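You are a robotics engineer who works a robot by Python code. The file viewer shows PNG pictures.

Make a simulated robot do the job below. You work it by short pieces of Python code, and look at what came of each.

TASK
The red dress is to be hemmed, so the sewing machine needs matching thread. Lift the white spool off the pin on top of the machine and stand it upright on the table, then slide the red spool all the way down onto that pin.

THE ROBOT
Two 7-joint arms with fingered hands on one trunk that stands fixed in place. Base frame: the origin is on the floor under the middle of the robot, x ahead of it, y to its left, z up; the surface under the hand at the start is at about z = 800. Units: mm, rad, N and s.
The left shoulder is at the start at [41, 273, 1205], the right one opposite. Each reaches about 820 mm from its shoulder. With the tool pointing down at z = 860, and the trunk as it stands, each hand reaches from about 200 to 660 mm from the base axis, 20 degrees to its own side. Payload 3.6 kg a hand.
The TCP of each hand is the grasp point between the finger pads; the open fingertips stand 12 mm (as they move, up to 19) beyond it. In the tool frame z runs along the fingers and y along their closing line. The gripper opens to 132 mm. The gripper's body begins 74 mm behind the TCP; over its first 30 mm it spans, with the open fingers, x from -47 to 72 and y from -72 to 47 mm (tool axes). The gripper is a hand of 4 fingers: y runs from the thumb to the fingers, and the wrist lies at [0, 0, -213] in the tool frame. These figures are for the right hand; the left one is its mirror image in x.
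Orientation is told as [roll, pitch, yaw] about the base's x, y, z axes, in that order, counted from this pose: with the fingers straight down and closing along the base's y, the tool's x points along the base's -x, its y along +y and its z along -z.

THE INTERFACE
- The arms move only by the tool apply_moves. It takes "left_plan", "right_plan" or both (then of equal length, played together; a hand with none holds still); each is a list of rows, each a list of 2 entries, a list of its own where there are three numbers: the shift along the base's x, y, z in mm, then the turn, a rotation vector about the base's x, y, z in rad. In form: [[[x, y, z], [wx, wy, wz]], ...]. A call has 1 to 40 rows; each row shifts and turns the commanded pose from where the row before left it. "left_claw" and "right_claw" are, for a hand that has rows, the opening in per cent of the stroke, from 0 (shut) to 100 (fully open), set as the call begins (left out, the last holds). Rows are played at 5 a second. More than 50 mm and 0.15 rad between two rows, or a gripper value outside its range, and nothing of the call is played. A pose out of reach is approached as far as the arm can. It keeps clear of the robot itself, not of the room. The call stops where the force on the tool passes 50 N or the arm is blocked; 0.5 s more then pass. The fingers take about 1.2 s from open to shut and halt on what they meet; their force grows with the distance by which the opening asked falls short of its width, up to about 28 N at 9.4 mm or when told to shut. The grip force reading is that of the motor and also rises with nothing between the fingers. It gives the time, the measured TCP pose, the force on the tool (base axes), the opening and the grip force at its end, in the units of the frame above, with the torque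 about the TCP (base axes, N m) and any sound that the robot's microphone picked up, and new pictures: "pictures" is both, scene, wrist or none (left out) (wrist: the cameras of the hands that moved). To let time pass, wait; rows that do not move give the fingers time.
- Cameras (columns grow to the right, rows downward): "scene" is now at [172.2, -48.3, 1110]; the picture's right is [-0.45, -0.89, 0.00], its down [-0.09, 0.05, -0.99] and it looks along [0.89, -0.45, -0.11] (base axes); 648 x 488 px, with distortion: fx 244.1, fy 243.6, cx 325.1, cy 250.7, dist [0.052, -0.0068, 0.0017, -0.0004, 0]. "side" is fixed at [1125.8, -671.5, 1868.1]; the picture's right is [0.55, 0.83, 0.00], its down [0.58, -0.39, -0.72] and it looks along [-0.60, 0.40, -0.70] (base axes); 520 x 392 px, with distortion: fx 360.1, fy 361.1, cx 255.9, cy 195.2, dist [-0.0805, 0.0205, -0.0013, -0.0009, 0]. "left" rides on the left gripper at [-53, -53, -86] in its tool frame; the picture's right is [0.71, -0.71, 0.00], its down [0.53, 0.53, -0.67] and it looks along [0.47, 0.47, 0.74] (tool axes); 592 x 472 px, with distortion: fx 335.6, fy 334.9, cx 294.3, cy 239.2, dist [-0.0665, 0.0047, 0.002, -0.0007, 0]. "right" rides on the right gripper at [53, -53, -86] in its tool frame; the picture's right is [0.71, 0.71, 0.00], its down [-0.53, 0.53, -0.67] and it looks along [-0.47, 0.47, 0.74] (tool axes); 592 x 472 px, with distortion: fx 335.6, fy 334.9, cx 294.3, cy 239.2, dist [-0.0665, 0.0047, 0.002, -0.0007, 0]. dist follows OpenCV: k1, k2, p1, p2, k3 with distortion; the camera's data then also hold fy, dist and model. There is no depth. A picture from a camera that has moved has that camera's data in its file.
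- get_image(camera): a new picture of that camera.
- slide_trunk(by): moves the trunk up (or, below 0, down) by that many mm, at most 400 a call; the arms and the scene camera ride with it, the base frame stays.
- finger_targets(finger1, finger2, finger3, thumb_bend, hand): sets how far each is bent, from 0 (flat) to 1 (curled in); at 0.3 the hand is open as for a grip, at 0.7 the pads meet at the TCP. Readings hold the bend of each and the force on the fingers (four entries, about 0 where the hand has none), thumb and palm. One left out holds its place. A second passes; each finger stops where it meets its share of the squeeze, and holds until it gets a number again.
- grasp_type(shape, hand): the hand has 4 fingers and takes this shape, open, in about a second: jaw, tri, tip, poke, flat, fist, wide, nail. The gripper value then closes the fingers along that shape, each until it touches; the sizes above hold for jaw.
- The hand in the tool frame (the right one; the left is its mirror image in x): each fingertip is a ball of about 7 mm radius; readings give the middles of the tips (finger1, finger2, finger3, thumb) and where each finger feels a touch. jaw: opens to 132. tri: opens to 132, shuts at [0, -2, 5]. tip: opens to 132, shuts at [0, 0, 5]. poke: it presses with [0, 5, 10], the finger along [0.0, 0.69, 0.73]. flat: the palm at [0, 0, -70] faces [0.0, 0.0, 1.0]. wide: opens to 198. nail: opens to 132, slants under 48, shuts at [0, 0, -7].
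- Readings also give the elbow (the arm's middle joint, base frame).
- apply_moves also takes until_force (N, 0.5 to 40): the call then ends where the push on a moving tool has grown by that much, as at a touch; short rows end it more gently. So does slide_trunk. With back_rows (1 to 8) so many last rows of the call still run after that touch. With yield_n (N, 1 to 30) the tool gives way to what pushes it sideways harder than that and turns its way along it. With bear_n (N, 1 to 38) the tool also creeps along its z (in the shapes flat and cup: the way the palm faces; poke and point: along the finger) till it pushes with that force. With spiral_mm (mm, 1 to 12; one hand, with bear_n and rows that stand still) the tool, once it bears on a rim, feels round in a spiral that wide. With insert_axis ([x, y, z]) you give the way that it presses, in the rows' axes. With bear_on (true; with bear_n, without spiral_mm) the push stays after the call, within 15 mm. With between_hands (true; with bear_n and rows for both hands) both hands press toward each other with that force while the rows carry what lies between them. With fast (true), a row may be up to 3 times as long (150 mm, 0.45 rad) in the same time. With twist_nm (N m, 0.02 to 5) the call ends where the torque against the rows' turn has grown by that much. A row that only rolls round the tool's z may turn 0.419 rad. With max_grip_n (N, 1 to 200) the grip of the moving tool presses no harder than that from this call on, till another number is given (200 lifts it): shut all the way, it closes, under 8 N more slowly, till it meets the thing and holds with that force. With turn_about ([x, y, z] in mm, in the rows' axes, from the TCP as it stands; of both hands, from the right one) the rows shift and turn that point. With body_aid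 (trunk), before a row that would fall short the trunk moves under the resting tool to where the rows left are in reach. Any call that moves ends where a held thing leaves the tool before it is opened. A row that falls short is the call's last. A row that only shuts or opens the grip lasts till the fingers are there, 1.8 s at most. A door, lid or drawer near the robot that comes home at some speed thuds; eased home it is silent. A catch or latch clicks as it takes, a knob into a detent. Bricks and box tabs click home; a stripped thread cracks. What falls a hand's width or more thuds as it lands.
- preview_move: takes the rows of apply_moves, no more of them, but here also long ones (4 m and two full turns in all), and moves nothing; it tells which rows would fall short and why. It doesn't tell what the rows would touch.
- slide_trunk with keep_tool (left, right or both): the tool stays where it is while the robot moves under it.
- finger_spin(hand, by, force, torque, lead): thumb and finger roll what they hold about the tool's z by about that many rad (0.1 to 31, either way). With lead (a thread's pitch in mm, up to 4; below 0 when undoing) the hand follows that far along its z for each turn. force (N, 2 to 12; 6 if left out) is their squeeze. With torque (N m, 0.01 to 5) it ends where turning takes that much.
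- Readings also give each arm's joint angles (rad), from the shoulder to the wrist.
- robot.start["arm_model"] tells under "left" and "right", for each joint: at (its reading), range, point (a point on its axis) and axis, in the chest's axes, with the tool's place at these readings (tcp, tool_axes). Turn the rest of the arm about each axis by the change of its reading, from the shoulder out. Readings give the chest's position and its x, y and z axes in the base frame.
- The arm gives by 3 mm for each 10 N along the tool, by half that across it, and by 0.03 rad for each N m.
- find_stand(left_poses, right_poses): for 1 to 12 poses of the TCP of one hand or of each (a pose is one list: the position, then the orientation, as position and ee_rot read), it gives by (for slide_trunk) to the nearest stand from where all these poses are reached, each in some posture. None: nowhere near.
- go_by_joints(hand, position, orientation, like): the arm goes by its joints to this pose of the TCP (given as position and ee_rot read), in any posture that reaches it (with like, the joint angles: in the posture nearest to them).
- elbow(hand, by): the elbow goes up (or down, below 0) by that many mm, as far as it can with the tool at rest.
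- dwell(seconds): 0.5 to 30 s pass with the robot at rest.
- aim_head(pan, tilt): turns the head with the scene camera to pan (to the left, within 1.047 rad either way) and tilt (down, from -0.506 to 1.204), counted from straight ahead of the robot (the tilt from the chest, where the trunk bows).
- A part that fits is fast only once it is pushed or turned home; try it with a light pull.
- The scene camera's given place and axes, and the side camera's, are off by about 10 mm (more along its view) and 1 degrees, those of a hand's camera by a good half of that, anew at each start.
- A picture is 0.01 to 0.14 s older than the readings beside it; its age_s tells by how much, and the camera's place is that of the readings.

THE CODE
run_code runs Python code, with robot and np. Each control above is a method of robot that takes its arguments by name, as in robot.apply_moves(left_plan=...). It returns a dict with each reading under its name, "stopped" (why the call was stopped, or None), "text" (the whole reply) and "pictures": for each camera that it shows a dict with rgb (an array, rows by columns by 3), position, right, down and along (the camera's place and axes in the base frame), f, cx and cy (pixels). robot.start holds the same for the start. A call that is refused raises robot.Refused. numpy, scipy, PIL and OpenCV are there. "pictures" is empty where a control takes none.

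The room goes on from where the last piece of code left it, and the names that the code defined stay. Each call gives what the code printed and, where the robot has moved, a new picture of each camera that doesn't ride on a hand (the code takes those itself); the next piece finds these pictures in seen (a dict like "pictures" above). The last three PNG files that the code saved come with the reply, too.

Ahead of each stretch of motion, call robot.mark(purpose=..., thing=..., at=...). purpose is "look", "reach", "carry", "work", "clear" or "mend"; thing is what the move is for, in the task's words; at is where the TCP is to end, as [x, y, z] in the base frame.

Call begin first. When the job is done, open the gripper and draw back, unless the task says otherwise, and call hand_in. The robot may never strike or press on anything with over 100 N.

Request:
begin()

```text
The code runs in /workdir/runs/start0.
time_s: 0.0
left_position: [350.4, -56.2, 1307.3]
left_ee_rot: [0.0, 0.0, 0.001]
left_contact_force: [0.0, 0.1, -1.3]
left_moment: [0.01, -0.01, 0.03]
left_finger_gap: 131.9
left_grip_force: 0.1
left_shape: jaw
left_bend: [0.3, 0.3, 0.3, 0.3]
left_finger forces: [0.1, 0.0, 0.0, 0.0, 0.1, 0.1]
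left_fingertips: [[-73.3, -0.1, 5.0], [0.7, 73.0, 5.4], [72.9, 0.2, 5.2], [0.0, -73.1, 5.1]]
left_joint angles: [2.257, 0.319, -1.073, 1.023, -1.058, 1.986, -0.182]
left_elbow: [278.0, 193.6, 1396.2]
right_position: [343.8, -494.9, 1325.4]
right_ee_rot: [0.0, 0.001, -0.002]
right_contact_force: [0.0, 0.8, -0.6]
right_moment: [0.0, -0.02, -0.01]
right_finger_gap: 131.9
right_grip_force: 0.1
right_shape: jaw
right_bend: [0.3, 0.3, 0.3, 0.3]
right_finger forces: [0.0, 0.0, 0.0, 0.0, 0.0, 0.0]
right_fingertips: [[71.3, 0.3, 4.8], [-0.2, 72.1, 5.4], [-72.3, 0.1, 5.2], [-0.9, -72.8, 4.9]]
right_joint angles: [-0.103, 2.56, 0.18, 1.189, -0.62, 1.868, 1.473]
right_elbow: [78.3, -449.9, 1435.2]
trunk travel left (down, up): [-450.0, 226.0]
chest position: [4.9, 0.4, 1173.4]
chest axes: [[0.9998, -0.0004, -0.0216], [0.0004, 1.0, 0.0001], [0.0216, -0.0001, 0.9998]]
head pan, tilt: [-0.466, 0.105]
at 0 s; pictures: scene, side
```

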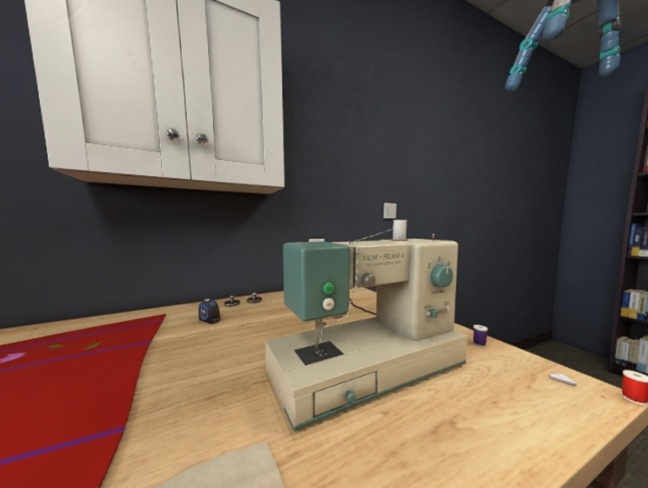

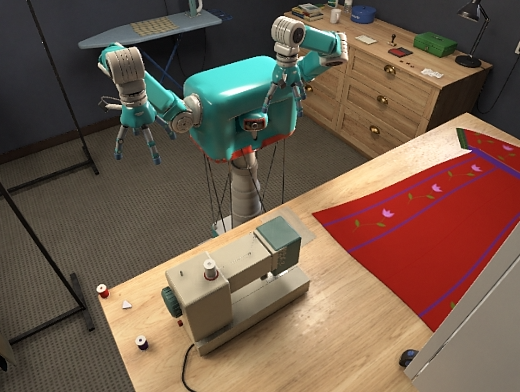

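```python
import cv2, numpy as np
from PIL import Image
print(robot.start.keys())
P=robot.start['pictures']
for k,v in P.items():
    print(k,{a:b for a,b in v.items() if a!='rgb'})
def save(rgb,name,box=None,s=1):
    im=Image.fromarray(rgb)
    if box: im=im.crop(box)
    im=im.resize((int(im.width*s),int(im.height*s)),Image.LANCZOS)
    im.save(name)
save(P['scene']['rgb'],'a.png',(330,180,648,440),4)
save(P['side']['rgb'],'b.png',(70,200,330,392),5)
print(robot.start['arm_model'])
```

```text
dict_keys(['stopped', 'text', 'time_s', 'left_position', 'left_ee_rot', 'left_contact_force', 'left_moment', 'left_finger_gap', 'left_grip_force', 'left_shape', 'left_bend', 'left_finger forces', 'left_fingertips', 'left_joint angles', 'left_elbow', 'right_position', 'right_ee_rot', 'right_contact_force', 'right_moment', 'right_finger_gap', 'right_grip_force', 'right_shape', 'right_bend', 'right_finger forces', 'right_fingertips', 'right_joint angles', 'right_elbow', 'trunk travel left (down, up)', 'chest position', 'chest axes', 'head pan, tilt', 'pictures', 'arm_model'])
scene {'position': array([ 172.2,  -48.3, 1110. ]), 'right': array([-4.496e-01, -8.933e-01,  3.000e-04]), 'down': array([-0.0945,  0.0473, -0.9944]), 'along': array([ 0.8882, -0.4471, -0.1057]), 'f': 244.1, 'cx': 325.1, 'cy': 250.7, 'fy': 243.6, 'dist': array([ 0.052 , -0.0068,  0.0017, -0.0004,  0.    ]), 'model': 'radial', 'age_s': 0.025}
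right {'position': array([ 290.7, -547.3, 1410.9]), 'right': array([-0.7058,  0.7084,  0.0016]), 'down': array([0.527 , 0.5236, 0.6695]), 'along': array([ 0.4735,  0.4734, -0.7428]), 'f': 335.6, 'cx': 294.3, 'cy': 239.2, 'fy': 334.9, 'dist': array([-0.0665,  0.0047,  0.002 , -0.0007,  0.    ]), 'model': 'radial', 'age_s': 0.021}
left {'position': array([ 402.9, -109.8, 1395.3]), 'right': array([-0.7061, -0.7081,  0.0012]), 'down': array([-0.5267,  0.5263,  0.6675]), 'along': array([-0.4733,  0.4707, -0.7446]), 'f': 335.6, 'cx': 294.3, 'cy': 239.2, 'fy': 334.9, 'dist': array([-0.0665,  0.0047,  0.002 , -0.0007,  0.    ]), 'model': 'radial', 'age_s': 0.026}
side {'position': array([1125.8, -671.5, 1868.1]), 'right': array([0.5545, 0.8322, 0.    ]), 'down': array([ 0.5791, -0.3859, -0.7181]), 'along': array([-0.5976,  0.3982, -0.6959]), 'f': 360.1, 'cx': 255.9, 'cy': 195.2, 'fy': 361.1, 'dist': array([-0.0805,  0.0205, -0.0013, -0.0009,  0.    ]), 'model': 'radial', 'age_s': 0.049}
{'left': {'at': [2.25636, 0.31992, -1.0732, 1.02206, -1.0568, 1.98601, -0.18204], 'range': [[-1.15192, 2.96706], [-0.40143, 2.56563], [-2.56563, 2.56563], [0.03491, 2.51327], [-2.86234, 2.86234], [-2.00713, 2.00713], [-3.00197, 3.00197]], 'point': [[19.2, 214.7, 1.5], [34.7, 273.0, 32.8], [107.1, 257.3, 90.1], [267.6, 192.8, 226.6], [305.7, 120.2, 277.7], [336.5, -56.0, 357.5], [337.7, -56.0, 302.5]], 'axis': [[0.0002, -0.9554, -0.2955], [-0.6336, -0.2287, 0.739], [-0.7735, 0.168, -0.6112], [0.5643, -0.2567, -0.7847], [-0.1571, 0.8997, -0.4073], [0.9832, 0.1813, 0.0212], [-0.0216, 0.0004, 0.9998]], 'slides': [False, False, False, False, False, False, False], 'tcp': [341.1, -56.1, 144.6], 'tool_axes': [[-0.9998, -0.0003, -0.0216], [-0.0003, 1.0, -0.0004], [0.0216, -0.0004, -0.9998]]}, 'right': {'at':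 [-0.1021, 2.56075, 0.17907, 1.18805, -0.61977, 1.86733, 1.47219], 'range': [[-1.15192, 2.96706], [-0.40143, 2.56563], [-2.56563, 2.56563], [0.03491, 2.51327], [-2.86234, 2.86234], [-2.00713, 2.00713], [-3.00197, 3.00197]], 'point': [[19.2, -214.5, 1.5], [17.1, -282.5, 1.6], [23.1, -334.0, 79.6], [66.1, -450.5, 261.5], [144.2, -475.4, 312.9], [329.2, -494.0, 374.1], [330.4, -494.0, 319.1]], 'axis': [[-0.0002, -0.9553, 0.2956], [-0.9949, 0.0301, 0.0967], [0.0643, -0.5497, 0.8329], [-0.1002, 0.8268, 0.5534], [0.9451, -0.0949, 0.3129], [0.0992, 0.9951, 0.0022], [0.0218, 0.0, -0.9998]], 'slides': [False, False, False, False, False, False, False], 'tcp': [333.9, -494.0, 161.3], 'tool_axes': [[-0.9998, 0.0008, -0.0218], [0.0008, 1.0, 0.0], [0.0218, 0.0, -0.9998]]}}
at 0 s; pictures: a.png, b.png
```

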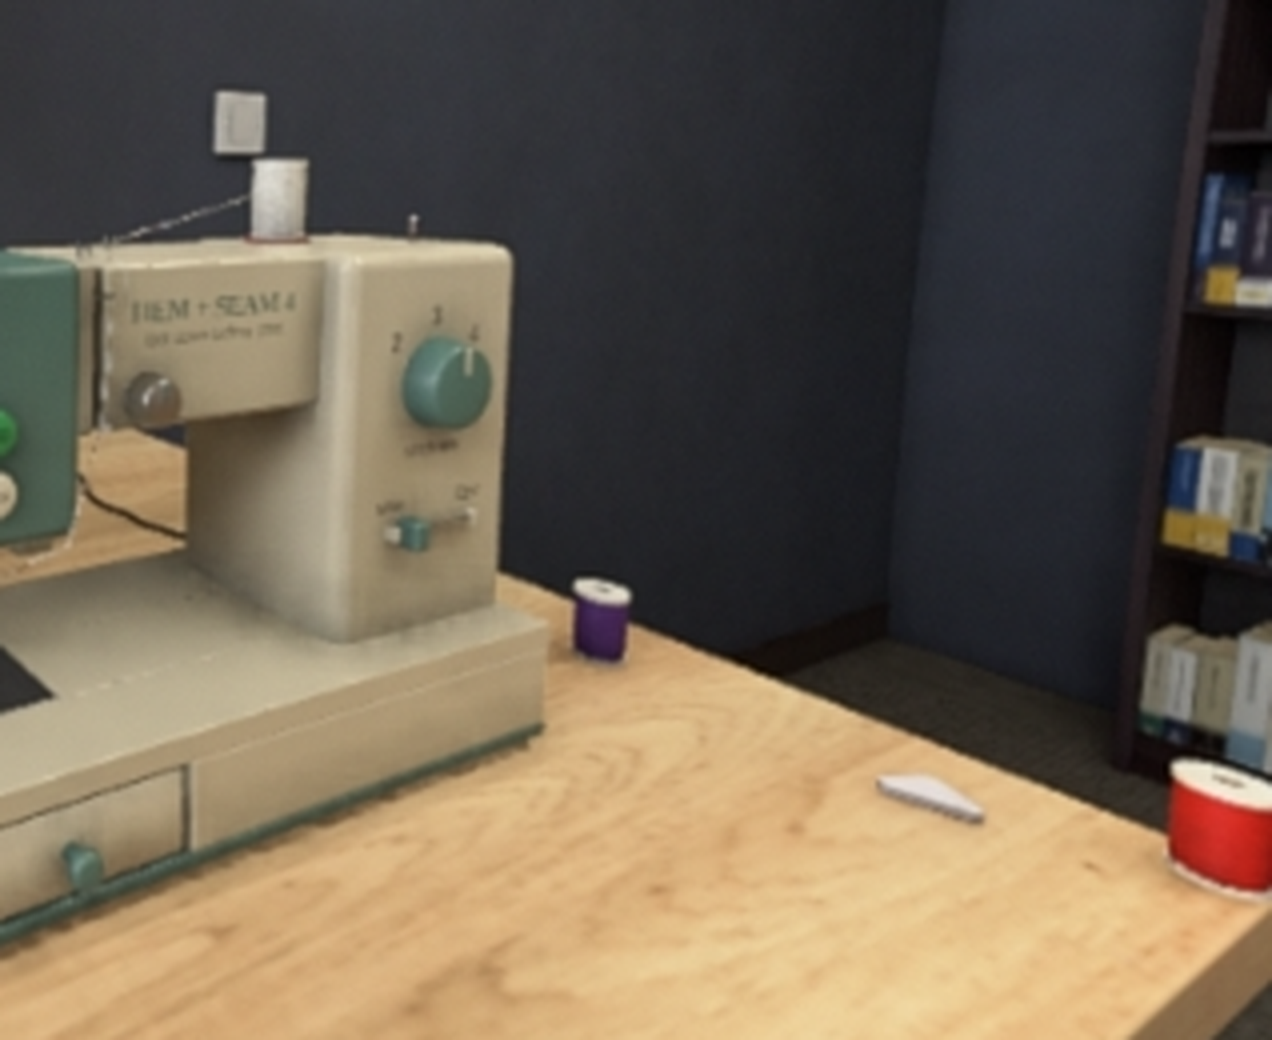

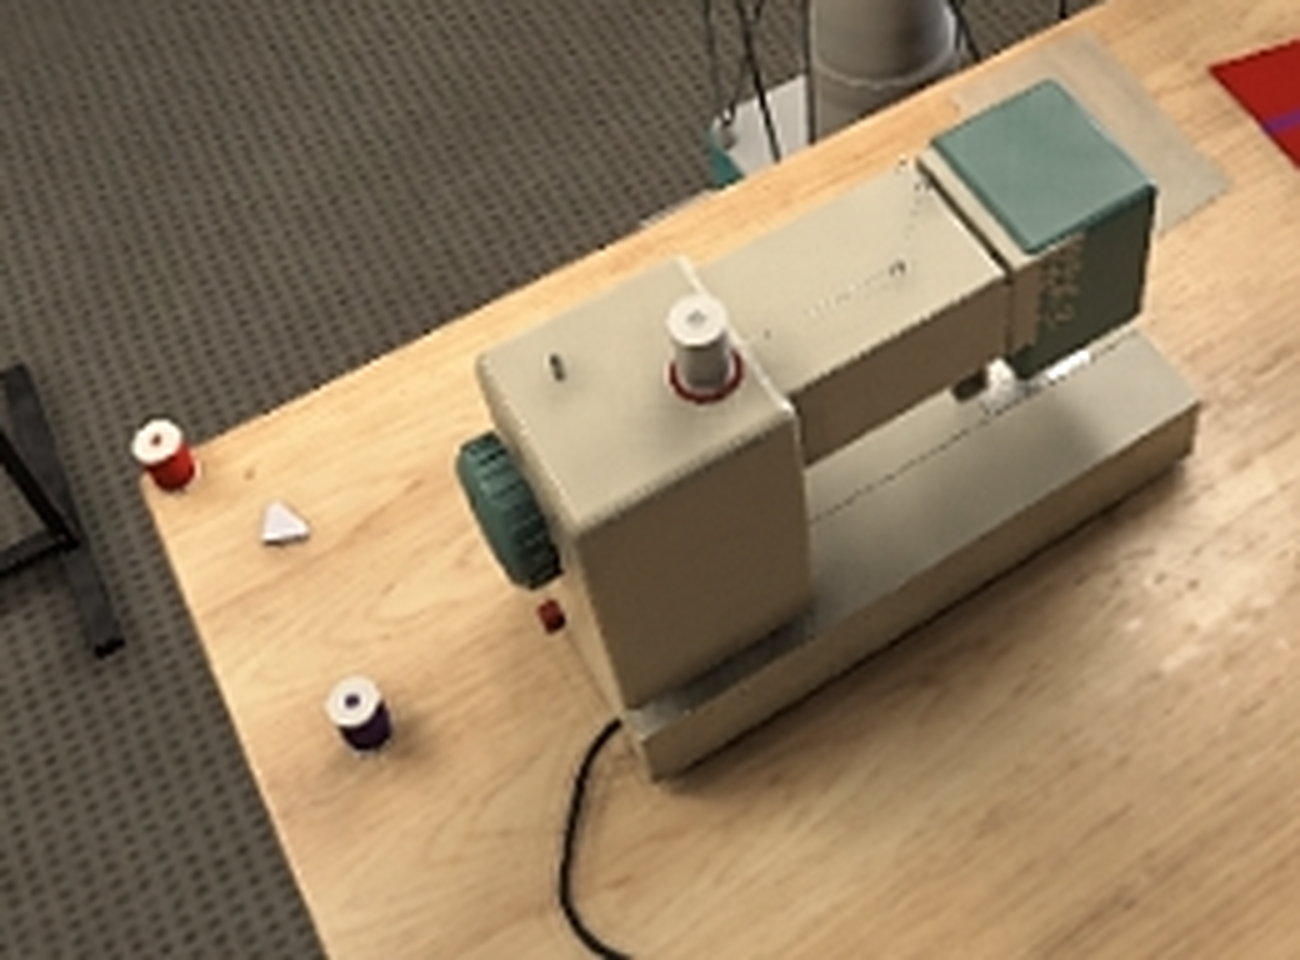

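```python
def ray(c,u,v):
    K=np.array([[c['f'],0,c['cx']],[0,c.get('fy',c['f']),c['cy']],[0,0,1.]])
    p=cv2.undistortPointsIter(np.array([[[u,v]]],float),K,np.array(c['dist'],float),None,None,(3,100,1e-9))[0,0]
    d=p[0]*np.array(c['right'])+p[1]*np.array(c['down'])+np.array(c['along'])
    return np.array(c['position'],float),d/np.linalg.norm(d)
def proj(c,X):
    X=np.atleast_2d(X)-np.array(c['position'])
    Q=np.stack([X@c['right'],X@c['down'],X@c['along']],1)
    K=np.array([[c['f'],0,c['cx']],[0,c.get('fy',c['f']),c['cy']],[0,0,1.]])
    return cv2.projectPoints(Q.astype(float),np.zeros(3),np.zeros(3),K,np.array(c['dist'],float))[0][:,0]
def tri(rs):
    A=np.zeros((3,3));b=np.zeros(3)
    for o,d in rs:
        M=np.eye(3)-np.outer(d,d);A+=M;b+=M@o
    X=np.linalg.solve(A,b)
    return X,[np.linalg.norm(np.cross(X-o,d)) for o,d in rs]
def onz(c,u,v,z):
    o,d=ray(c,u,v);return o+d*(z-o[2])/d[2]
sc=P['scene'];sd=P['side']
def A(u,v):return (330+(u+.5)/4-.5,180+(v+.5)/4-.5)
def B(u,v):return (70+(u+.5)/5-.5,200+(v+.5)/5-.5)
for n,a,b in [('white top',(281,160),(696,319)),('red top',(1228,779),(156,441)),('purple top',(603,589),(353,701)),('winder',(413,217),(555,358)),('chalk',(930,793),(282,525))]:
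    print(n,tri([ray(sc,*A(*a)),ray(sd,*B(*b))]))
save(P['right']['rgb'],'a.png',None,2)
save(P['left']['rgb'],'b.png',None,2)
```

```text
white top (array([ 623.81529544, -478.04927304, 1122.40676355]), [np.float64(0.32765537217754553), np.float64(0.3276553721776646)])
red top (array([ 318.51291368, -752.18499185,  836.80046697]), [np.float64(2.543260907178874), np.float64(2.5432609071788934)])
purple top (array([ 559.82914462, -706.31445492,  837.15448145]), [np.float64(1.2224961132769498), np.float64(1.2224961132771197)])
winder (array([ 581.79348811, -541.77637986, 1088.13959383]), [np.float64(0.09565066878884729), np.float64(0.09565066878871124)])
chalk (array([ 396.51829325, -703.11180893,  795.49059353]), [np.float64(1.7016337656409684), np.float64(1.7016337656411877)])
at 0 s; pictures: a.png, b.png
```

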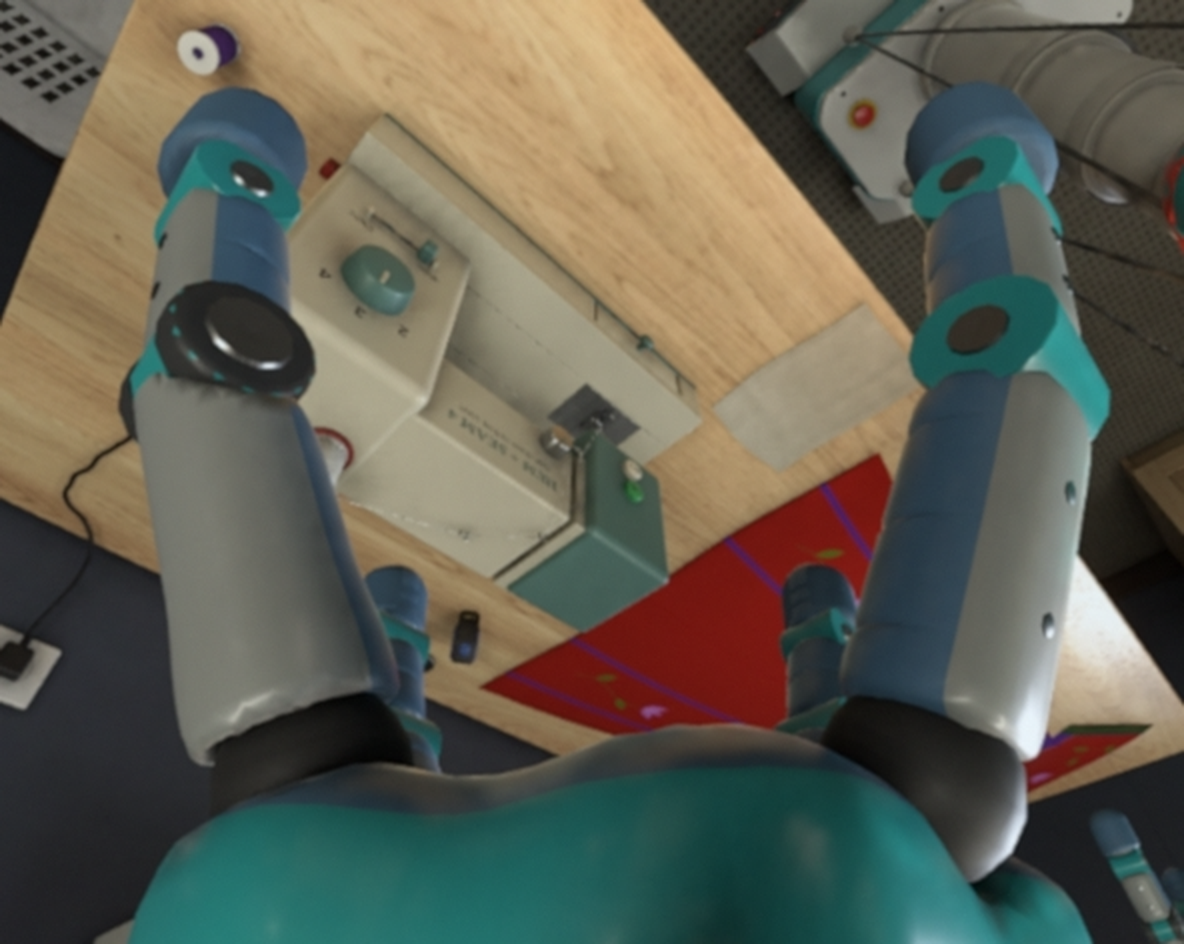

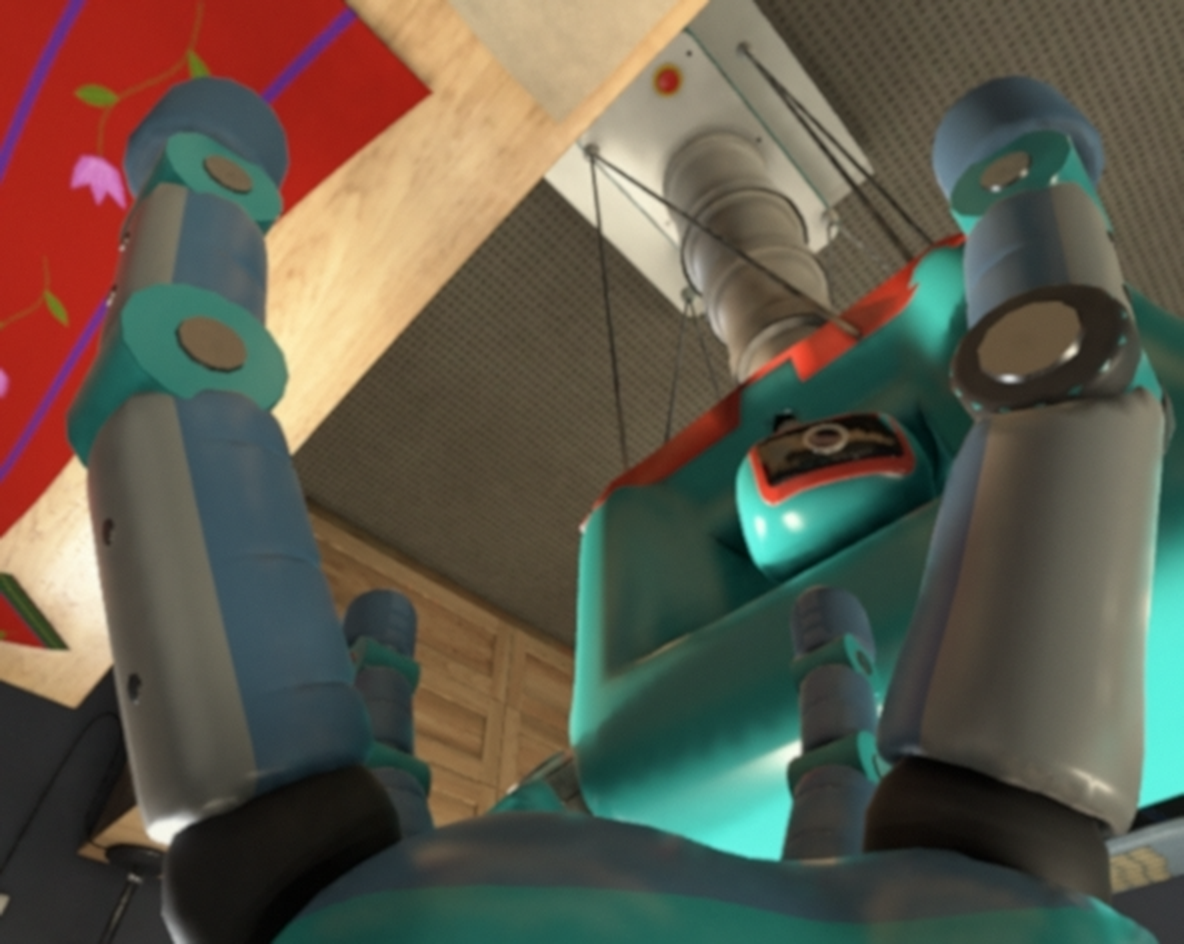

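```python
import inspect
print([m for m in dir(robot) if not m.startswith('_')])
for yaw in [0,-0.8,0.8,1.57,-1.57]:
    for nm,p in [('white',[624,-478,1105]),('white up',[624,-478,1180]),('red',[318,-752,820])]:
        try:
            r=robot.find_stand(right_poses=[p+[0,0,yaw]])
            print(nm,yaw,r['text'])
        except Exception as e: print(nm,yaw,'ERR',e)
```

```text
['Refused', 'start']
white 0 by: None
white up 0 by: None
red 0 by: -200.0
white -0.8 by: None
white up -0.8 by: None
red -0.8 by: -200.0
white 0.8 by: None
white up 0.8 by: None
red 0.8 by: -200.0
white 1.57 by: None
white up 1.57 by: None
red 1.57 by: -200.0
white -1.57 by: None
white up -1.57 by: None
red -1.57 by: -200.0
at 0 s; pictures: scene, side
```

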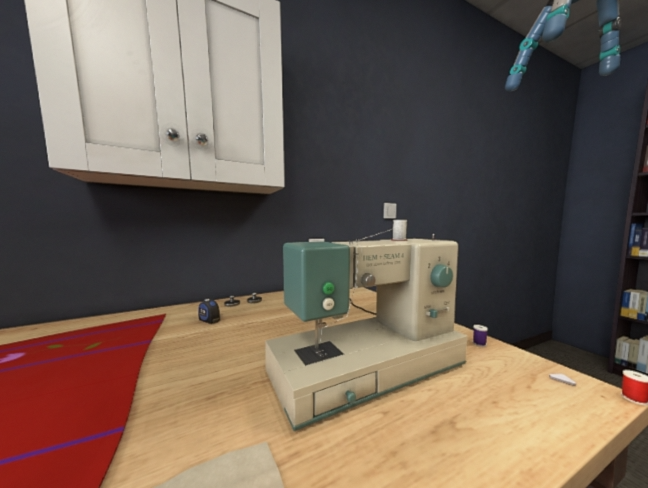

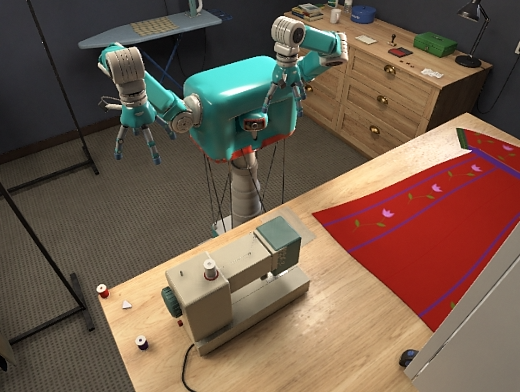

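```python
from scipy.spatial.transform import Rotation as Rot
R0=np.diag([-1.,1,-1])
def Rof(e): return Rot.from_euler('xyz',e).as_matrix()@R0
def eof(R): return Rot.from_matrix(R@R0.T).as_euler('xyz')
az=np.arctan2(-478+273,624-41)
def Rlean(t,az,spin=0):
    return Rot.from_rotvec([0,0,az]).as_matrix()@Rot.from_rotvec([0,-t,0]).as_matrix()@Rot.from_rotvec([0,0,spin]).as_matrix()@R0
for t in [5,10,15,20,25,30,40,50,60,75,90]:
    e=list(eof(Rlean(np.radians(t),az)))
    out=[]
    for p in [[624,-478,1105],[624,-478,1175]]:
        out.append(robot.find_stand(right_poses=[p+e])['text'])
    out.append(robot.find_stand(right_poses=[[624,-478,1105]+e,[624,-478,1175]+e])['text'])
    print(t,out)
r=robot.preview_move(right_plan=[[[280,17,-150],[0,0,0]]]);print(r['text'])
```

```text
5 ['by: None', 'by: None', 'by: None']
10 ['by: None', 'by: None', 'by: None']
15 ['by: None', 'by: None', 'by: None']
20 ['by: 100.0', 'by: 200.0', 'by: 100.0']
25 ['by: 100.0', 'by: 200.0', 'by: 100.0']
30 ['by: 100.0', 'by: 200.0', 'by: 100.0']
40 ['by: 100.0', 'by: 100.0', 'by: 100.0']
50 ['by: 0.0', 'by: 100.0', 'by: 100.0']
60 ['by: 0.0', 'by: 0.0', 'by: 0.0']
75 ['by: 0.0', 'by: 0.0', 'by: 0.0']
solution.py:74: UserWarning: Gimbal lock detected. Setting third angle to zero since it is not possible to uniquely determine all angles.
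90 ['by: 0.0', 'by: 0.0', 'by: 0.0']
right hand would fall short: row 1 (row 1: joint 2, 6 at its end (1 is at the shoulder); short by 178.0 mm and 0.0 rad; no clear posture reaches the last pose from here; it does with the tool turned by [0.0, -0.524, 0.0] rad about the base axes; with body_aid the robot looks for a place from which the rows are in reach)
right fingertips at the last pose, as now bent (base frame): [[551.0, -477.0, 1171.0], [623.0, -405.0, 1171.0], [695.0, -477.0, 1171.0], [622.0, -550.0, 1171.0]]
at 0 s; pictures: scene, side
```

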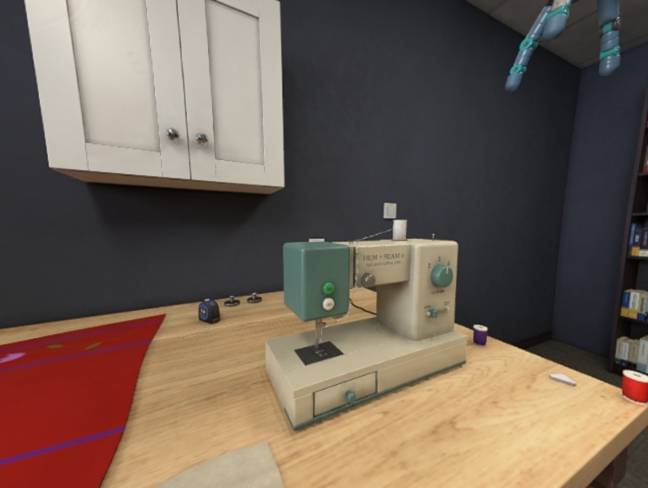

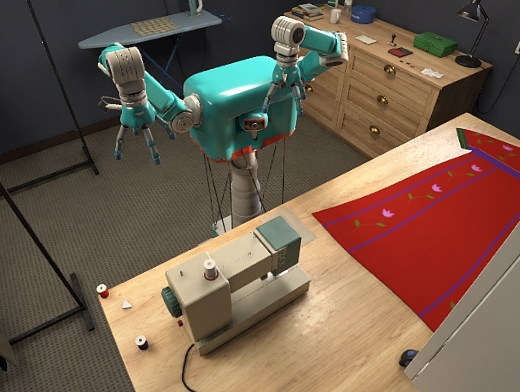

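```python
from scipy.optimize import least_squares
AM=robot.start['arm_model']['right']
q0=np.array(AM['at']);lim=np.array(AM['range']);pts=np.array(AM['point']);axs=np.array(AM['axis']);axs/=np.linalg.norm(axs,axis=1)[:,None]
Cp=np.array(robot.start['chest position']);CR=np.array(robot.start['chest axes']).T
def fk(q,dz=0,full=False):
    R=np.eye(3);t=np.zeros(3);J=[]
    for i in range(7):
        J.append(R@pts[i]+t)
        Ri=Rot.from_rotvec(axs[i]*(q[i]-q0[i])).as_matrix()
        t=R@(pts[i]-Ri@pts[i])+t;R=R@Ri
    p=CR@(R@np.array(AM['tcp'])+t)+Cp+[0,0,dz];Rt=CR@R@np.array(AM['tool_axes']).T
    if full: return p,Rt,[CR@j+Cp+[0,0,dz] for j in J]
    return p,Rt
print(fk(q0))
def ik(p,R,dz,qs,w=0.5):
    def f(q):
        a,b=fk(q,dz)
        return np.r_[a-p,200*Rot.from_matrix(b@R.T).as_rotvec(),w*(q-qs)]
    s=least_squares(f,np.clip(qs,lim[:,0]+.021,lim[:,1]-.021),bounds=(lim[:,0]+.02,lim[:,1]-.02))
    return s.x,np.linalg.norm(s.fun[:6])
np.set_printoptions(precision=2,suppress=True,linewidth=160)
for t in [18,22,26]:
  for dz in [100,150,200]:
    for z in [1108,1175]:
        q,e=ik(np.array([624,-478,z]),Rlean(np.radians(t),az,-np.pi/4),dz,q0)
        print(t,dz,z,q,round(e,1),fk(q,dz,True)[2][3])
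az2=np.arctan2(-752+273,318-41)
for dz in [-50,-100,-150,-200]:
    q,e=ik(np.array([318,-752,828]),Rlean(np.radians(22),az2,-np.pi/4),dz,q0)
    print('red',dz,q,round(e,1),fk(q,dz,True)[2][3])
for n,uv in [('table corner',B(140,480)),('front edge',B(900,105)),('right edge',B(325,950)),('base back right',B(655,780)),('base back left',B(1192,455))]:
    print(n,onz(sd,*uv,795))
for n,uv in [('base front left',(294,431)),('base front right',(465.5,363.5)),('edge',(612,439.5))]:
    print(n,onz(sc,*uv,795))
for n,uv in [('top a',B(478,358)),('top b',B(683,258)),('top c',B(795,408)),('top d',B(580,535)),('head',B(1050,82)),('head',B(1155,188))]:
    print(n,onz(sd,*uv,1075))
```

```text
(array([ 342.0197 , -493.74969, 1327.4061 ]), array([[-1.00007060e+00,  1.19984000e-03,  1.99960000e-04],
       [ 1.20210000e-03,  9.99999680e-01,  9.12600000e-05],
       [-1.99880000e-04,  8.27200000e-05, -1.00007092e+00]]))
18 100 1108 [-1.13  2.55  0.77  1.33 -1.08  0.69  2.95] 62.7 [ 208.4  -478.53 1417.41]
18 100 1175 [-1.13  2.55  0.93  1.2  -1.09  0.9   2.89] 48.8 [ 209.15 -475.51 1420.77]
18 150 1108 [-1.13  2.55  0.66  1.41 -1.08  0.53  2.98] 80.3 [ 207.58 -480.66 1465.39]
18 150 1175 [-1.13  2.55  0.81  1.3  -1.08  0.74  2.93] 58.2 [ 208.63 -477.79 1468.19]
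18 200 1108 [-1.13  2.55  0.57  1.48 -1.07  0.4   2.98] 103.8 [ 206.67 -482.59 1513.78]
18 200 1175 [-1.13  2.55  0.7   1.39 -1.09  0.58  2.98] 73.6 [ 207.88 -479.94 1516.05]
22 100 1108 [-1.13  2.55  0.76  1.34 -1.12  0.64  2.98] 55.7 [ 208.33 -478.72 1417.22]
22 100 1175 [-1.13  2.55  0.92  1.22 -1.14  0.86  2.94] 40.6 [ 209.14 -475.58 1420.69]
22 150 1108 [-1.13  2.55  0.65  1.42 -1.1   0.49  2.98] 74.6 [ 207.45 -480.96 1465.13]
22 150 1175 [-1.13  2.55  0.8   1.32 -1.13  0.7   2.98] 50.8 [ 208.59 -477.91 1468.06]
22 200 1108 [-1.13  2.55  0.56  1.49 -1.08  0.36  2.98] 99.5 [ 206.52 -482.88 1513.56]
22 200 1175 [-1.13  2.55  0.69  1.39 -1.1   0.54  2.98] 67.5 [ 207.77 -480.23 1515.78]
26 100 1108 [-1.13  2.55  0.74  1.35 -1.14  0.59  2.98] 49.7 [ 208.23 -479.02 1416.93]
26 100 1175 [-1.13  2.55  0.92  1.24 -1.2   0.82  2.98] 32.8 [ 209.12 -475.67 1420.58]
26 150 1108 [-1.13  2.55  0.63  1.42 -1.11  0.44  2.98] 70.1 [ 207.31 -481.28 1464.86]
26 150 1175 [-1.13  2.55  0.79  1.32 -1.15  0.65  2.98] 44.3 [ 208.51 -478.19 1467.76]
26 200 1108 [-1.13  2.55  0.54  1.49 -1.09  0.32  2.98] 96.1 [ 206.36 -483.18 1513.32]
26 200 1175 [-1.13  2.55  0.67  1.4  -1.12  0.49  2.98] 62.5 [ 207.63 -480.55 1515.5 ]
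red -50 [-1.13  2.31 -0.04  1.42 -0.7   0.27  2.98] 6.4 [ 140.33 -539.87 1245.13]
red -100 [-0.97  2.47 -0.34  1.44 -0.05  0.32  2.47] 0.0 [ 164.35 -509.44 1227.24]
red -150 [-0.75  2.5  -0.49  1.48 -0.12  0.41  2.51] 0.0 [ 149.76 -497.97 1207.33]
red -200 [-0.57  2.53 -0.6   1.47 -0.18  0.52  2.55] 0.0 [ 133.58 -486.59 1181.44]
table corner [ 313.02 -772.86  795.  ]
front edge [ 311.33 -159.03  795.  ]
right edge [ 667.41 -775.07  795.  ]
base back right [ 682.26 -573.27  795.  ]
base back left [ 687.58 -167.37  795.  ]
base front left [ 508.41 -164.45  795.  ]
base front right [ 510.05 -575.77  795.  ]
edge [ 297.25 -582.3   795.  ]
top a [ 550.56 -573.49 1075.  ]
top b [ 552.15 -452.66 1075.  ]
top c [ 667.89 -450.03 1075.  ]
top d [ 672.17 -573.6  1075.  ]
head [ 558.19 -208.13 1075.  ]
head [ 656.88 -206.85 1075.  ]
at 0 s; pictures: none, as the robot has not moved
```

```python
rng=np.random.default_rng(0)
def margin(q): return np.minimum(q-lim[:,0],lim[:,1]-q)
def allik(p,R,dz,n=30):
    out=[]
    for i in range(n):
        qs=lim[:,0]+rng.random(7)*(lim[:,1]-lim[:,0])
        q,e=ik(np.array(p,float),R,dz,qs,0.01)
        if e<0.5:
            def f(x):
                a,b=fk(x,dz)
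                return np.r_[a-p,200*Rot.from_matrix(b@R.T).as_rotvec(),3*((x-lim.mean(1))/(lim[:,1]-lim[:,0])*2)**3]
            q=least_squares(f,q,bounds=(lim[:,0]+.01,lim[:,1]-.01)).x
            if not any(np.abs(q-o).max()<0.15 for o in out): out.append(q)
    return out
for t in [22,28]:
  for dz in [130]:
    for z in [1108,1175]:
        for q in allik([624,-478,z],Rlean(np.radians(t),az,-np.pi/4),dz,16):
            print(t,dz,z,q,fk(q,dz,True)[2][3],margin(q).min().round(2))
for dz in [-100,-150]:
    for q in allik([318,-752,828],Rlean(np.radians(22),az2,-np.pi/4),dz,16):
        print('red',dz,q,fk(q,dz,True)[2][3],margin(q).min().round(2))
for dz in [0,130]:
    for q in allik([344,-495,1325],R0,dz,16):
        print('start',dz,q,fk(q,dz,True)[2][3],margin(q).min().round(2))
```

```text
22 130 1108 [ 1.48  0.06  1.62  1.16 -1.11 -1.38 -1.37] [ 352.19 -241.24 1274.69] 0.46
22 130 1108 [ 1.14  1.09 -0.93  1.15 -1.92  1.32  2.98] [ 263.65 -499.33 1290.91] 0.02
22 130 1108 [ 1.28  1.15 -1.23  1.16  1.4  -1.19 -0.12] [ 264.02 -500.5  1323.49] 0.82
22 130 1108 [1.61 0.08 1.85 1.16 1.85 1.25 1.72] [ 354.96 -236.5  1307.97] 0.48
22 130 1175 [ 1.44  1.19 -1.3   1.14  1.49 -1.28 -0.16] [ 263.11 -497.41 1362.13] 0.73
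22 130 1175 [ 1.54  1.2  -1.5   1.14 -1.54  1.2   2.99] [ 262.54 -493.73 1380.99] 0.02
22 130 1175 [1.72 0.12 1.84 1.14 1.75 1.33 1.74] [ 354.59 -238.02 1349.55] 0.53
22 130 1175 [ 1.64  0.11  1.69  1.14 -1.27 -1.42 -1.38] [ 355.84 -240.48 1327.1 ] 0.51
28 130 1108 [ 1.22  1.2  -1.19  1.29  1.28 -1.12 -0.01] [ 249.55 -514.   1318.85] 0.89
28 130 1108 [1.62 0.02 1.87 1.29 1.95 1.17 1.62] [ 351.63 -216.78 1304.88] 0.42
28 130 1108 [ 0.9   0.97 -0.48  1.28 -2.26  1.43  2.95] [ 252.29 -495.71 1230.78] 0.05
28 130 1175 [ 2.03  1.11 -2.45  1.27 -1.07  0.7   2.99] [ 260.58 -452.11 1468.9 ] 0.01
28 130 1175 [1.73 0.06 1.85 1.29 1.84 1.25 1.64] [ 351.67 -217.25 1345.37] 0.46
28 130 1175 [ 1.39  1.25 -1.26  1.29  1.38 -1.2  -0.05] [ 248.19 -512.02 1357.59] 0.81
28 130 1175 [ 1.62  0.03  1.66  1.29 -1.16 -1.37 -1.45] [ 352.84 -221.19 1312.87] 0.44
28 130 1175 [ 1.09  1.1  -0.67  1.27 -2.07  1.46  2.99] [ 256.45 -506.11 1289.67] 0.01
red -100 [-0.38  1.53  0.24  1.49  1.26 -1.18  0.13] [   5.56 -594.7  1066.91] 0.77
red -100 [ 1.22  0.5   1.84  1.54 -1.02 -1.4  -1.56] [ 320.84 -397.43 1003.75] 0.61
red -100 [-0.93  2.42 -0.31  1.45 -0.26  0.32  2.63] [ 152.77 -517.17 1226.94] 0.14
red -100 [-0.07  1.07  0.56  1.51 -2.38  1.63  2.99] [  29.62 -563.54  936.95] 0.01
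red -100 [ 0.3   1.94 -0.93  1.53  1.66 -0.74  0.19] [  49.39 -579.94 1169.85] 0.63
red -100 [1.38 0.56 1.99 1.53 1.98 1.24 1.49] [ 330.05 -399.23 1050.24] 0.58
red -100 [ 0.3   1.94 -0.93  1.53 -1.48  0.74 -2.95] [  49.39 -579.92 1169.88] 0.05
red -100 [-0.53  1.77  0.1   1.48 -1.64  0.92 -2.95] [  24.99 -589.9  1130.5 ] 0.05
red -150 [-0.04  1.14  0.61  1.52 -2.33  1.73  2.99] [  36.88 -573.06  908.94] 0.01
red -150 [1.52 0.61 1.96 1.55 1.84 1.24 1.48] [ 332.65 -399.46 1047.12] 0.61
red -150 [ 0.62  2.02 -1.15  1.55  1.72 -0.84  0.12] [  36.78 -573.02 1141.45] 0.55
red -150 [-0.67  2.42 -0.46  1.48 -0.4   0.43  2.72] [ 130.47 -510.86 1205.34] 0.14
red -150 [ 1.4   0.57  1.85  1.56 -1.19 -1.37 -1.62] [ 331.47 -398.78 1010.67] 0.64
start 0 [ 2.87  1.53 -2.43  1.35  2.16 -2.   -1.41] [  87.97 -511.58 1403.65] 0.01
start 0 [-0.19  2.43  0.46  1.18 -0.79  1.96  1.59] [  84.46 -478.52 1410.33] 0.05
start 0 [-0.25  2.39  0.6   1.18  2.29 -2.   -1.51] [  88.76 -487.52 1401.11] 0.01
start 0 [2.49 0.35 1.85 1.37 0.72 1.81 0.33] [ 235.83 -241.58 1448.95] 0.2
start 130 [ 2.42  0.26  2.02  1.76 -2.32 -1.45 -2.92] [ 259.35 -218.58 1553.13] 0.08
start 130 [-0.1   2.16  0.35  1.65  2.18 -1.7  -1.34] [  62.52 -536.05 1483.61] 0.31
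start 130 [2.29 0.21 1.88 1.76 0.94 1.57 0.12] [ 285.49 -211.99 1520.91] 0.44
start 130 [ 1.89  1.84 -1.44  1.76 -1.17  1.89  1.94] [  82.66 -566.48 1435.64] 0.11
start 130 [ 1.88  1.84 -1.43  1.76  1.97 -1.89 -1.2 ] [  82.81 -566.57 1435.32] 0.11
start 130 [-0.03  2.23  0.22  1.65 -0.9   1.65  1.76] [  58.82 -525.87 1498.17] 0.34
at 0 s; pictures: none, as the robot has not moved
```

```python
qn=np.array([1.35,1.17,-1.25,1.15,-1.7,1.25,1.45])
for t in [8,12,16,20,24]:
  for dz in [100,130,170]:
    s=''
    for z in [1108,1175]:
        q,e=ik(np.array([624,-478,z]),Rlean(np.radians(t),az,np.pi/4),dz,qn,0.1)
        s+=f'  {q} {e:.1f}'
    print(t,dz,s)
for dz in [-50,-100,-150]:
  for a in [-20,-40,-60]:
    q,e=ik(np.array([325,-745,828]),Rlean(np.radians(20),np.radians(a),np.pi/4),dz,qn,0.3)
    print('red',dz,a,q,round(e,1),fk(q,dz,True)[2][3])
qa,_=ik(np.array([343.8,-494.9,1325.4]),R0,130,q0,0.3)
qb,_=ik(np.array([620,-478,1185]),Rlean(np.radians(20),az,np.pi/4),130,qn,0.3)
print(qa,qb)
for s in np.linspace(0,1,9):
    p,R,J=fk(qa+(qb-qa)*s,130,True);print(p,R[:,2],J[3])
```

```text
8 100   [ 1.42  0.95 -1.23  0.69 -1.59  1.48  1.15] 0.0  [ 1.55  0.94 -1.23  0.59 -1.59  1.6   1.09] 0.0
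8 130   [ 1.37  0.94 -1.24  0.7  -1.59  1.43  1.16] 0.0  [ 1.49  0.95 -1.23  0.65 -1.59  1.54  1.13] 0.0
8 170   [ 1.31  0.91 -1.24  0.68 -1.59  1.36  1.15] 0.0  [ 1.42  0.95 -1.23  0.69 -1.59  1.47  1.15] 0.0
12 100   [ 1.4   1.03 -1.24  0.86 -1.6   1.41  1.24] 0.0  [ 1.52  1.03 -1.23  0.79 -1.6   1.53  1.2 ] 0.0
12 130   [ 1.35  1.02 -1.25  0.86 -1.61  1.35  1.25] 0.0  [ 1.46  1.04 -1.23  0.83 -1.6   1.47  1.22] 0.0
12 170   [ 1.29  0.99 -1.25  0.85 -1.62  1.28  1.25] 0.0  [ 1.39  1.03 -1.24  0.86 -1.6   1.4   1.24] 0.0
16 100   [ 1.37  1.09 -1.24  0.99 -1.64  1.33  1.32] 0.0  [ 1.49  1.1  -1.23  0.94 -1.62  1.46  1.28] 0.0
16 130   [ 1.33  1.08 -1.25  1.   -1.65  1.28  1.33] 0.0  [ 1.44  1.1  -1.24  0.97 -1.63  1.4   1.3 ] 0.0
16 170   [ 1.27  1.05 -1.26  0.98 -1.66  1.21  1.34] 0.0  [ 1.37  1.09 -1.25  0.99 -1.64  1.33  1.32] 0.0
20 100   [ 1.35  1.15 -1.25  1.11 -1.68  1.27  1.4 ] 0.0  [ 1.47  1.16 -1.23  1.06 -1.65  1.39  1.35] 0.0
20 130   [ 1.31  1.13 -1.26  1.11 -1.7   1.21  1.41] 0.0  [ 1.42  1.16 -1.24  1.09 -1.66  1.34  1.38] 0.0
20 170   [ 1.25  1.1  -1.27  1.09 -1.72  1.14  1.42] 0.0  [ 1.35  1.14 -1.25  1.11 -1.68  1.26  1.4 ] 0.0
24 100   [ 1.33  1.19 -1.25  1.21 -1.74  1.2   1.47] 0.0  [ 1.45  1.21 -1.23  1.17 -1.7   1.33  1.42] 0.0
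24 130   [ 1.29  1.17 -1.27  1.21 -1.76  1.15  1.49] 0.0  [ 1.39  1.2  -1.24  1.19 -1.71  1.27  1.45] 0.0
24 170   [ 1.23  1.14 -1.28  1.19 -1.79  1.07  1.51] 0.0  [ 1.33  1.19 -1.25  1.21 -1.74  1.2   1.47] 0.0
red -50 -20 [ 0.77  1.85 -1.56  1.37 -0.91  0.55  0.55] 0.0 [  64.18 -585.31 1197.18]
red -50 -40 [ 0.86  1.85 -1.62  1.45 -1.27  0.56  1.23] 0.0 [  65.99 -584.51 1200.03]
red -50 -60 [ 0.89  1.83 -1.6   1.47 -1.51  0.68  1.79] 0.0 [  73.92 -584.58 1196.11]
red -100 -20 [ 1.01  1.94 -1.69  1.42 -0.98  0.66  0.6 ] 0.0 [  46.28 -580.44 1169.7 ]
red -100 -40 [ 1.01  1.95 -1.65  1.49 -1.28  0.68  1.21] 0.0 [  46.75 -580.12 1170.78]
red -100 -60 [ 1.    1.92 -1.59  1.52 -1.49  0.79  1.73] 0.0 [  55.41 -580.98 1166.77]
red -150 -20 [ 1.17  2.02 -1.7   1.44 -1.06  0.81  0.64] 0.0 [  27.58 -576.45 1131.61]
red -150 -40 [ 1.13  2.02 -1.63  1.51 -1.29  0.83  1.19] 0.0 [  28.74 -576.01 1133.17]
red -150 -60 [ 1.1   1.98 -1.56  1.54 -1.47  0.93  1.68] 0.0 [  38.73 -577.27 1130.18]
[ 0.03  2.39  0.01  1.66 -0.75  1.52  1.64] [ 1.43  1.17 -1.23  1.11 -1.66  1.35  1.38]
[ 343.8 -494.9 1325.4] [-0.  0. -1.] [  54.32 -495.18 1532.26]
[ 350.42 -549.06 1316.87] [ 0.12  0.04 -0.99] [  38.7  -529.   1497.27]
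[ 363.5  -588.88 1291.48] [ 0.2   0.08 -0.98] [  39.14 -555.88 1457.14]
[ 387.48 -610.42 1255.83] [ 0.24  0.11 -0.96] [  55.7  -573.84 1417.19]
[ 423.08 -612.32 1218.32] [ 0.26  0.12 -0.96] [  86.5  -581.25 1382.54]
[ 467.99 -595.98 1187.  ] [ 0.26  0.12 -0.96] [ 127.95 -577.06 1357.46]
[ 518.33 -565.07 1168.3 ] [ 0.26  0.08 -0.96] [ 175.27 -560.9  1344.85]
[ 570.11 -524.31 1166.65] [ 0.28 -0.   -0.96] [ 223.01 -533.19 1346.  ]
[ 620. -478. 1185.] [ 0.32 -0.11 -0.94] [ 265.78 -495.03 1360.45]
at 0 s; pictures: none, as the robot has not moved
```

```python
robot.mark(purpose="reach",thing="white spool",at=[624,-478,1108])
r=robot.slide_trunk(by=140,keep_tool='right')
print(r['text'])
r=robot.aim_head(pan=-0.85,tilt=0.3)
print(r['text'])
sc2=r['pictures']['scene']
print({a:b for a,b in sc2.items() if a!='rgb'})
last=r
```

```text
time_s: 2.6
left_position: [351.2, -56.4, 1446.6]
left_ee_rot: [0.0, 0.002, 0.001]
left_contact_force: [-0.8, -0.3, -0.3]
left_moment: [0.03, 0.01, 0.02]
left_finger_gap: 131.9
left_grip_force: 0.0
left_shape: jaw
left_bend: [0.3, 0.3, 0.3, 0.3]
left_finger forces: [0.0, 0.0, 0.1, 0.0, 0.0, 0.1]
left_fingertips: [[-73.3, -0.1, 5.0], [0.7, 73.0, 5.4], [72.9, 0.2, 5.2], [0.0, -73.1, 5.1]]
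left_joint angles: [2.22, 0.3, -1.037, 1.004, -1.096, 2.005, -0.187]
left_elbow: [277.5, 189.6, 1529.5]
right_position: [343.1, -494.3, 1323.5]
right_ee_rot: [0.0, 0.003, -0.002]
right_contact_force: [-0.5, -0.9, 0.3]
right_moment: [0.03, -0.04, 0.04]
right_finger_gap: 131.9
right_grip_force: 0.1
right_shape: jaw
right_bend: [0.3, 0.3, 0.3, 0.3]
right_finger forces: [0.1, 0.0, 0.0, 0.0, 0.0, 0.0]
right_fingertips: [[71.3, 0.3, 4.8], [-0.2, 72.1, 5.4], [-72.3, 0.1, 5.2], [-0.9, -72.8, 4.9]]
right_joint angles: [-0.024, 2.377, 0.031, 1.67, -0.766, 1.497, 1.656]
right_elbow: [51.6, -497.5, 1540.0]
trunk travel left (down, up): [-590.0, 86.0]
chest position: [0.8, 0.1, 1312.7]
chest axes: [[1.0, -0.0004, -0.0025], [0.0004, 1.0, 0.0], [0.0025, 0.0, 1.0]]
head pan, tilt: [-0.466, 0.105]
time_s: 3.9
left_position: [349.9, -56.7, 1449.0]
left_ee_rot: [0.0, 0.002, 0.001]
left_contact_force: [-0.2, -0.7, 0.0]
left_moment: [0.01, -0.01, 0.01]
left_finger_gap: 131.9
left_grip_force: 0.0
left_shape: jaw
left_bend: [0.3, 0.3, 0.3, 0.3]
left_finger forces: [0.0, 0.0, 0.1, 0.0, 0.1, 0.1]
left_fingertips: [[-73.3, -0.1, 5.0], [0.7, 73.0, 5.4], [72.9, 0.2, 5.2], [0.0, -73.1, 5.1]]
left_joint angles: [2.22, 0.3, -1.037, 1.002, -1.096, 2.007, -0.188]
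left_elbow: [276.2, 189.2, 1528.1]
right_position: [342.4, -493.6, 1324.9]
right_ee_rot: [0.0, 0.003, -0.002]
right_contact_force: [0.5, 0.2, 0.3]
right_moment: [0.01, -0.02, -0.05]
right_finger_gap: 131.9
right_grip_force: 0.1
right_shape: jaw
right_bend: [0.3, 0.3, 0.3, 0.3]
right_finger forces: [0.0, 0.0, 0.1, 0.0, 0.0, 0.0]
right_fingertips: [[71.3, 0.3, 4.8], [-0.2, 72.1, 5.4], [-72.3, 0.1, 5.2], [-0.9, -72.8, 4.9]]
right_joint angles: [-0.023, 2.379, 0.033, 1.669, -0.766, 1.499, 1.656]
right_elbow: [51.6, -497.5, 1540.0]
trunk travel left (down, up): [-590.0, 86.0]
chest position: [0.9, -0.0, 1312.6]
chest axes: [[1.0, -0.0003, -0.0025], [0.0003, 1.0, 0.0001], [0.0025, -0.0001, 1.0]]
head pan, tilt: [-0.85, 0.3]
{'position': array([ 147.1,  -81.1, 1229.7]), 'right': array([-0.75, -0.66,  0.  ]), 'down': array([-0.2 ,  0.22, -0.96]), 'along': array([ 0.63, -0.72, -0.3 ]), 'f': 244.1, 'cx': 325.1, 'cy': 250.7, 'fy': 243.6, 'dist': array([ 0.05, -0.01,  0.  , -0.  ,  0.  ]), 'model': 'radial', 'age_s': 0.02}
at 4 s; pictures: scene, side
```

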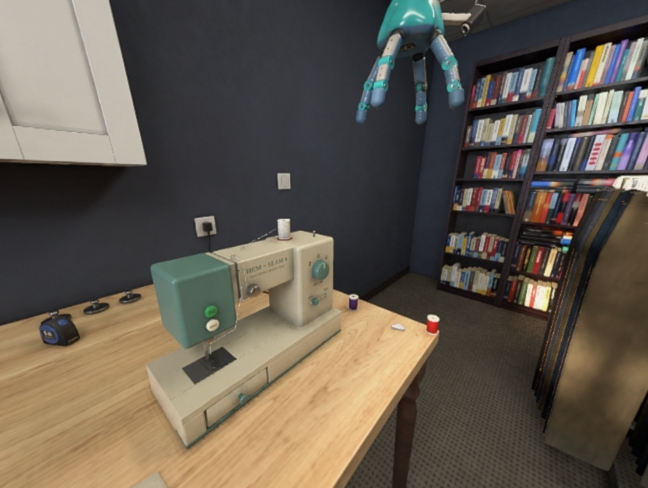

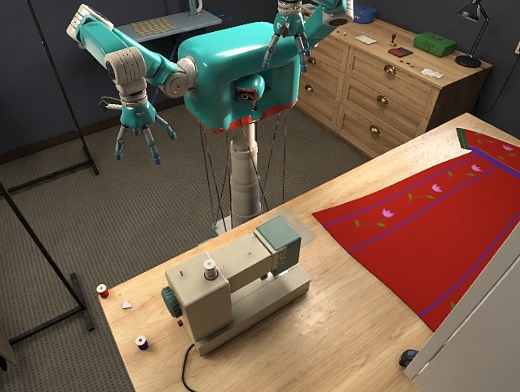

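```python
Cp=np.array(last['chest position'])-[0,0,140];CR=np.array(last['chest axes']).T
def tips(r,h='right'):
    return np.array(r[h+'_position'])+np.array(r[h+'_fingertips'])@Rof(r[h+'_ee_rot']).T
def view(c,box,s,name,pts3=None,grid=None):
    im=np.array(Image.fromarray(c['rgb']).crop(box).resize((int((box[2]-box[0])*s),int((box[3]-box[1])*s)),Image.BICUBIC))
    if pts3 is not None:
        for u,v in proj(c,pts3):
            cv2.circle(im,(int(round((u-box[0]+.5)*s-.5)),int(round((v-box[1]+.5)*s-.5))),2,(0,255,0),-1)
    Image.fromarray(im).save(name)
    return im
sc2=seen['scene'];sd2=seen['side']
view(sc2,(260,60,480,350),4,'a.png',np.vstack([tips(last),[[624,-478,1122],[318,-752,837],[560,-706,837]]]))
view(sd2,(90,40,340,300),4,'b.png',np.vstack([tips(last),tips(last,'left')]))
def rowsto(p0,Ra,p1,Rb,n):
    w=Rot.from_matrix(Rb@Ra.T).as_rotvec()
    return [[list((np.array(p1)-p0)/n),list(w/n)] for i in range(n)]
pc=np.array(last['right_position']);Rc=Rof(last['right_ee_rot'])
for t in [10,13,16,20]:
    rows=rowsto(pc,Rc,[624,-478,1185],Rlean(np.radians(t),az,np.pi/4),10)+[[[0,0,-40],[0,0,0]]]*2
    print(t,robot.preview_move(right_plan=rows)['text'])
```

```text
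10 right hand would fall short: row 7, 8, 9, 10, 11, 12 (row 7: joint 1, 2 at its end (1 is at the shoulder); short by 23.0 mm and 0.035 rad; another posture of the arm reaches the last pose; with body_aid the robot looks for a place from which the rows are in reach)
right fingertips at the last pose, as now bent (base frame): [[561.0, -510.0, 1092.0], [595.0, -414.0, 1093.0], [689.0, -447.0, 1111.0], [656.0, -544.0, 1110.0]]
13 right hand would fall short: row 7, 8, 9, 10, 11, 12 (row 7: joint 1, 2 at its end (1 is at the shoulder); short by 15.0 mm and 0.017 rad; another posture of the arm reaches the last pose; with body_aid the robot looks for a place from which the rows are in reach)
right fingertips at the last pose, as now bent (base frame): [[562.0, -510.0, 1090.0], [596.0, -414.0, 1090.0], [689.0, -447.0, 1113.0], [656.0, -544.0, 1113.0]]
16 right hand would fall short: row 7, 8, 9, 10, 11, 12 (row 7: joint 1, 2 at its end (1 is at the shoulder); short by 7.0 mm and 0.017 rad; another posture of the arm reaches the last pose; with body_aid the robot looks for a place from which the rows are in reach)
right fingertips at the last pose, as now bent (base frame): [[563.0, -510.0, 1087.0], [596.0, -414.0, 1087.0], [689.0, -447.0, 1116.0], [656.0, -544.0, 1116.0]]
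20 right hand would fall short: row 8, 9, 10, 11, 12 (row 8: joint 1, 2 at its end (1 is at the shoulder); short by 25.0 mm and 0.035 rad; another posture of the arm reaches the last pose; with body_aid the robot looks for a place from which the rows are in reach)
right fingertips at the last pose, as now bent (base frame): [[564.0, -511.0, 1084.0], [598.0, -415.0, 1084.0], [688.0, -446.0, 1119.0], [655.0, -543.0, 1119.0]]
at 4 s; pictures: scene, side, a.png, b.png
```

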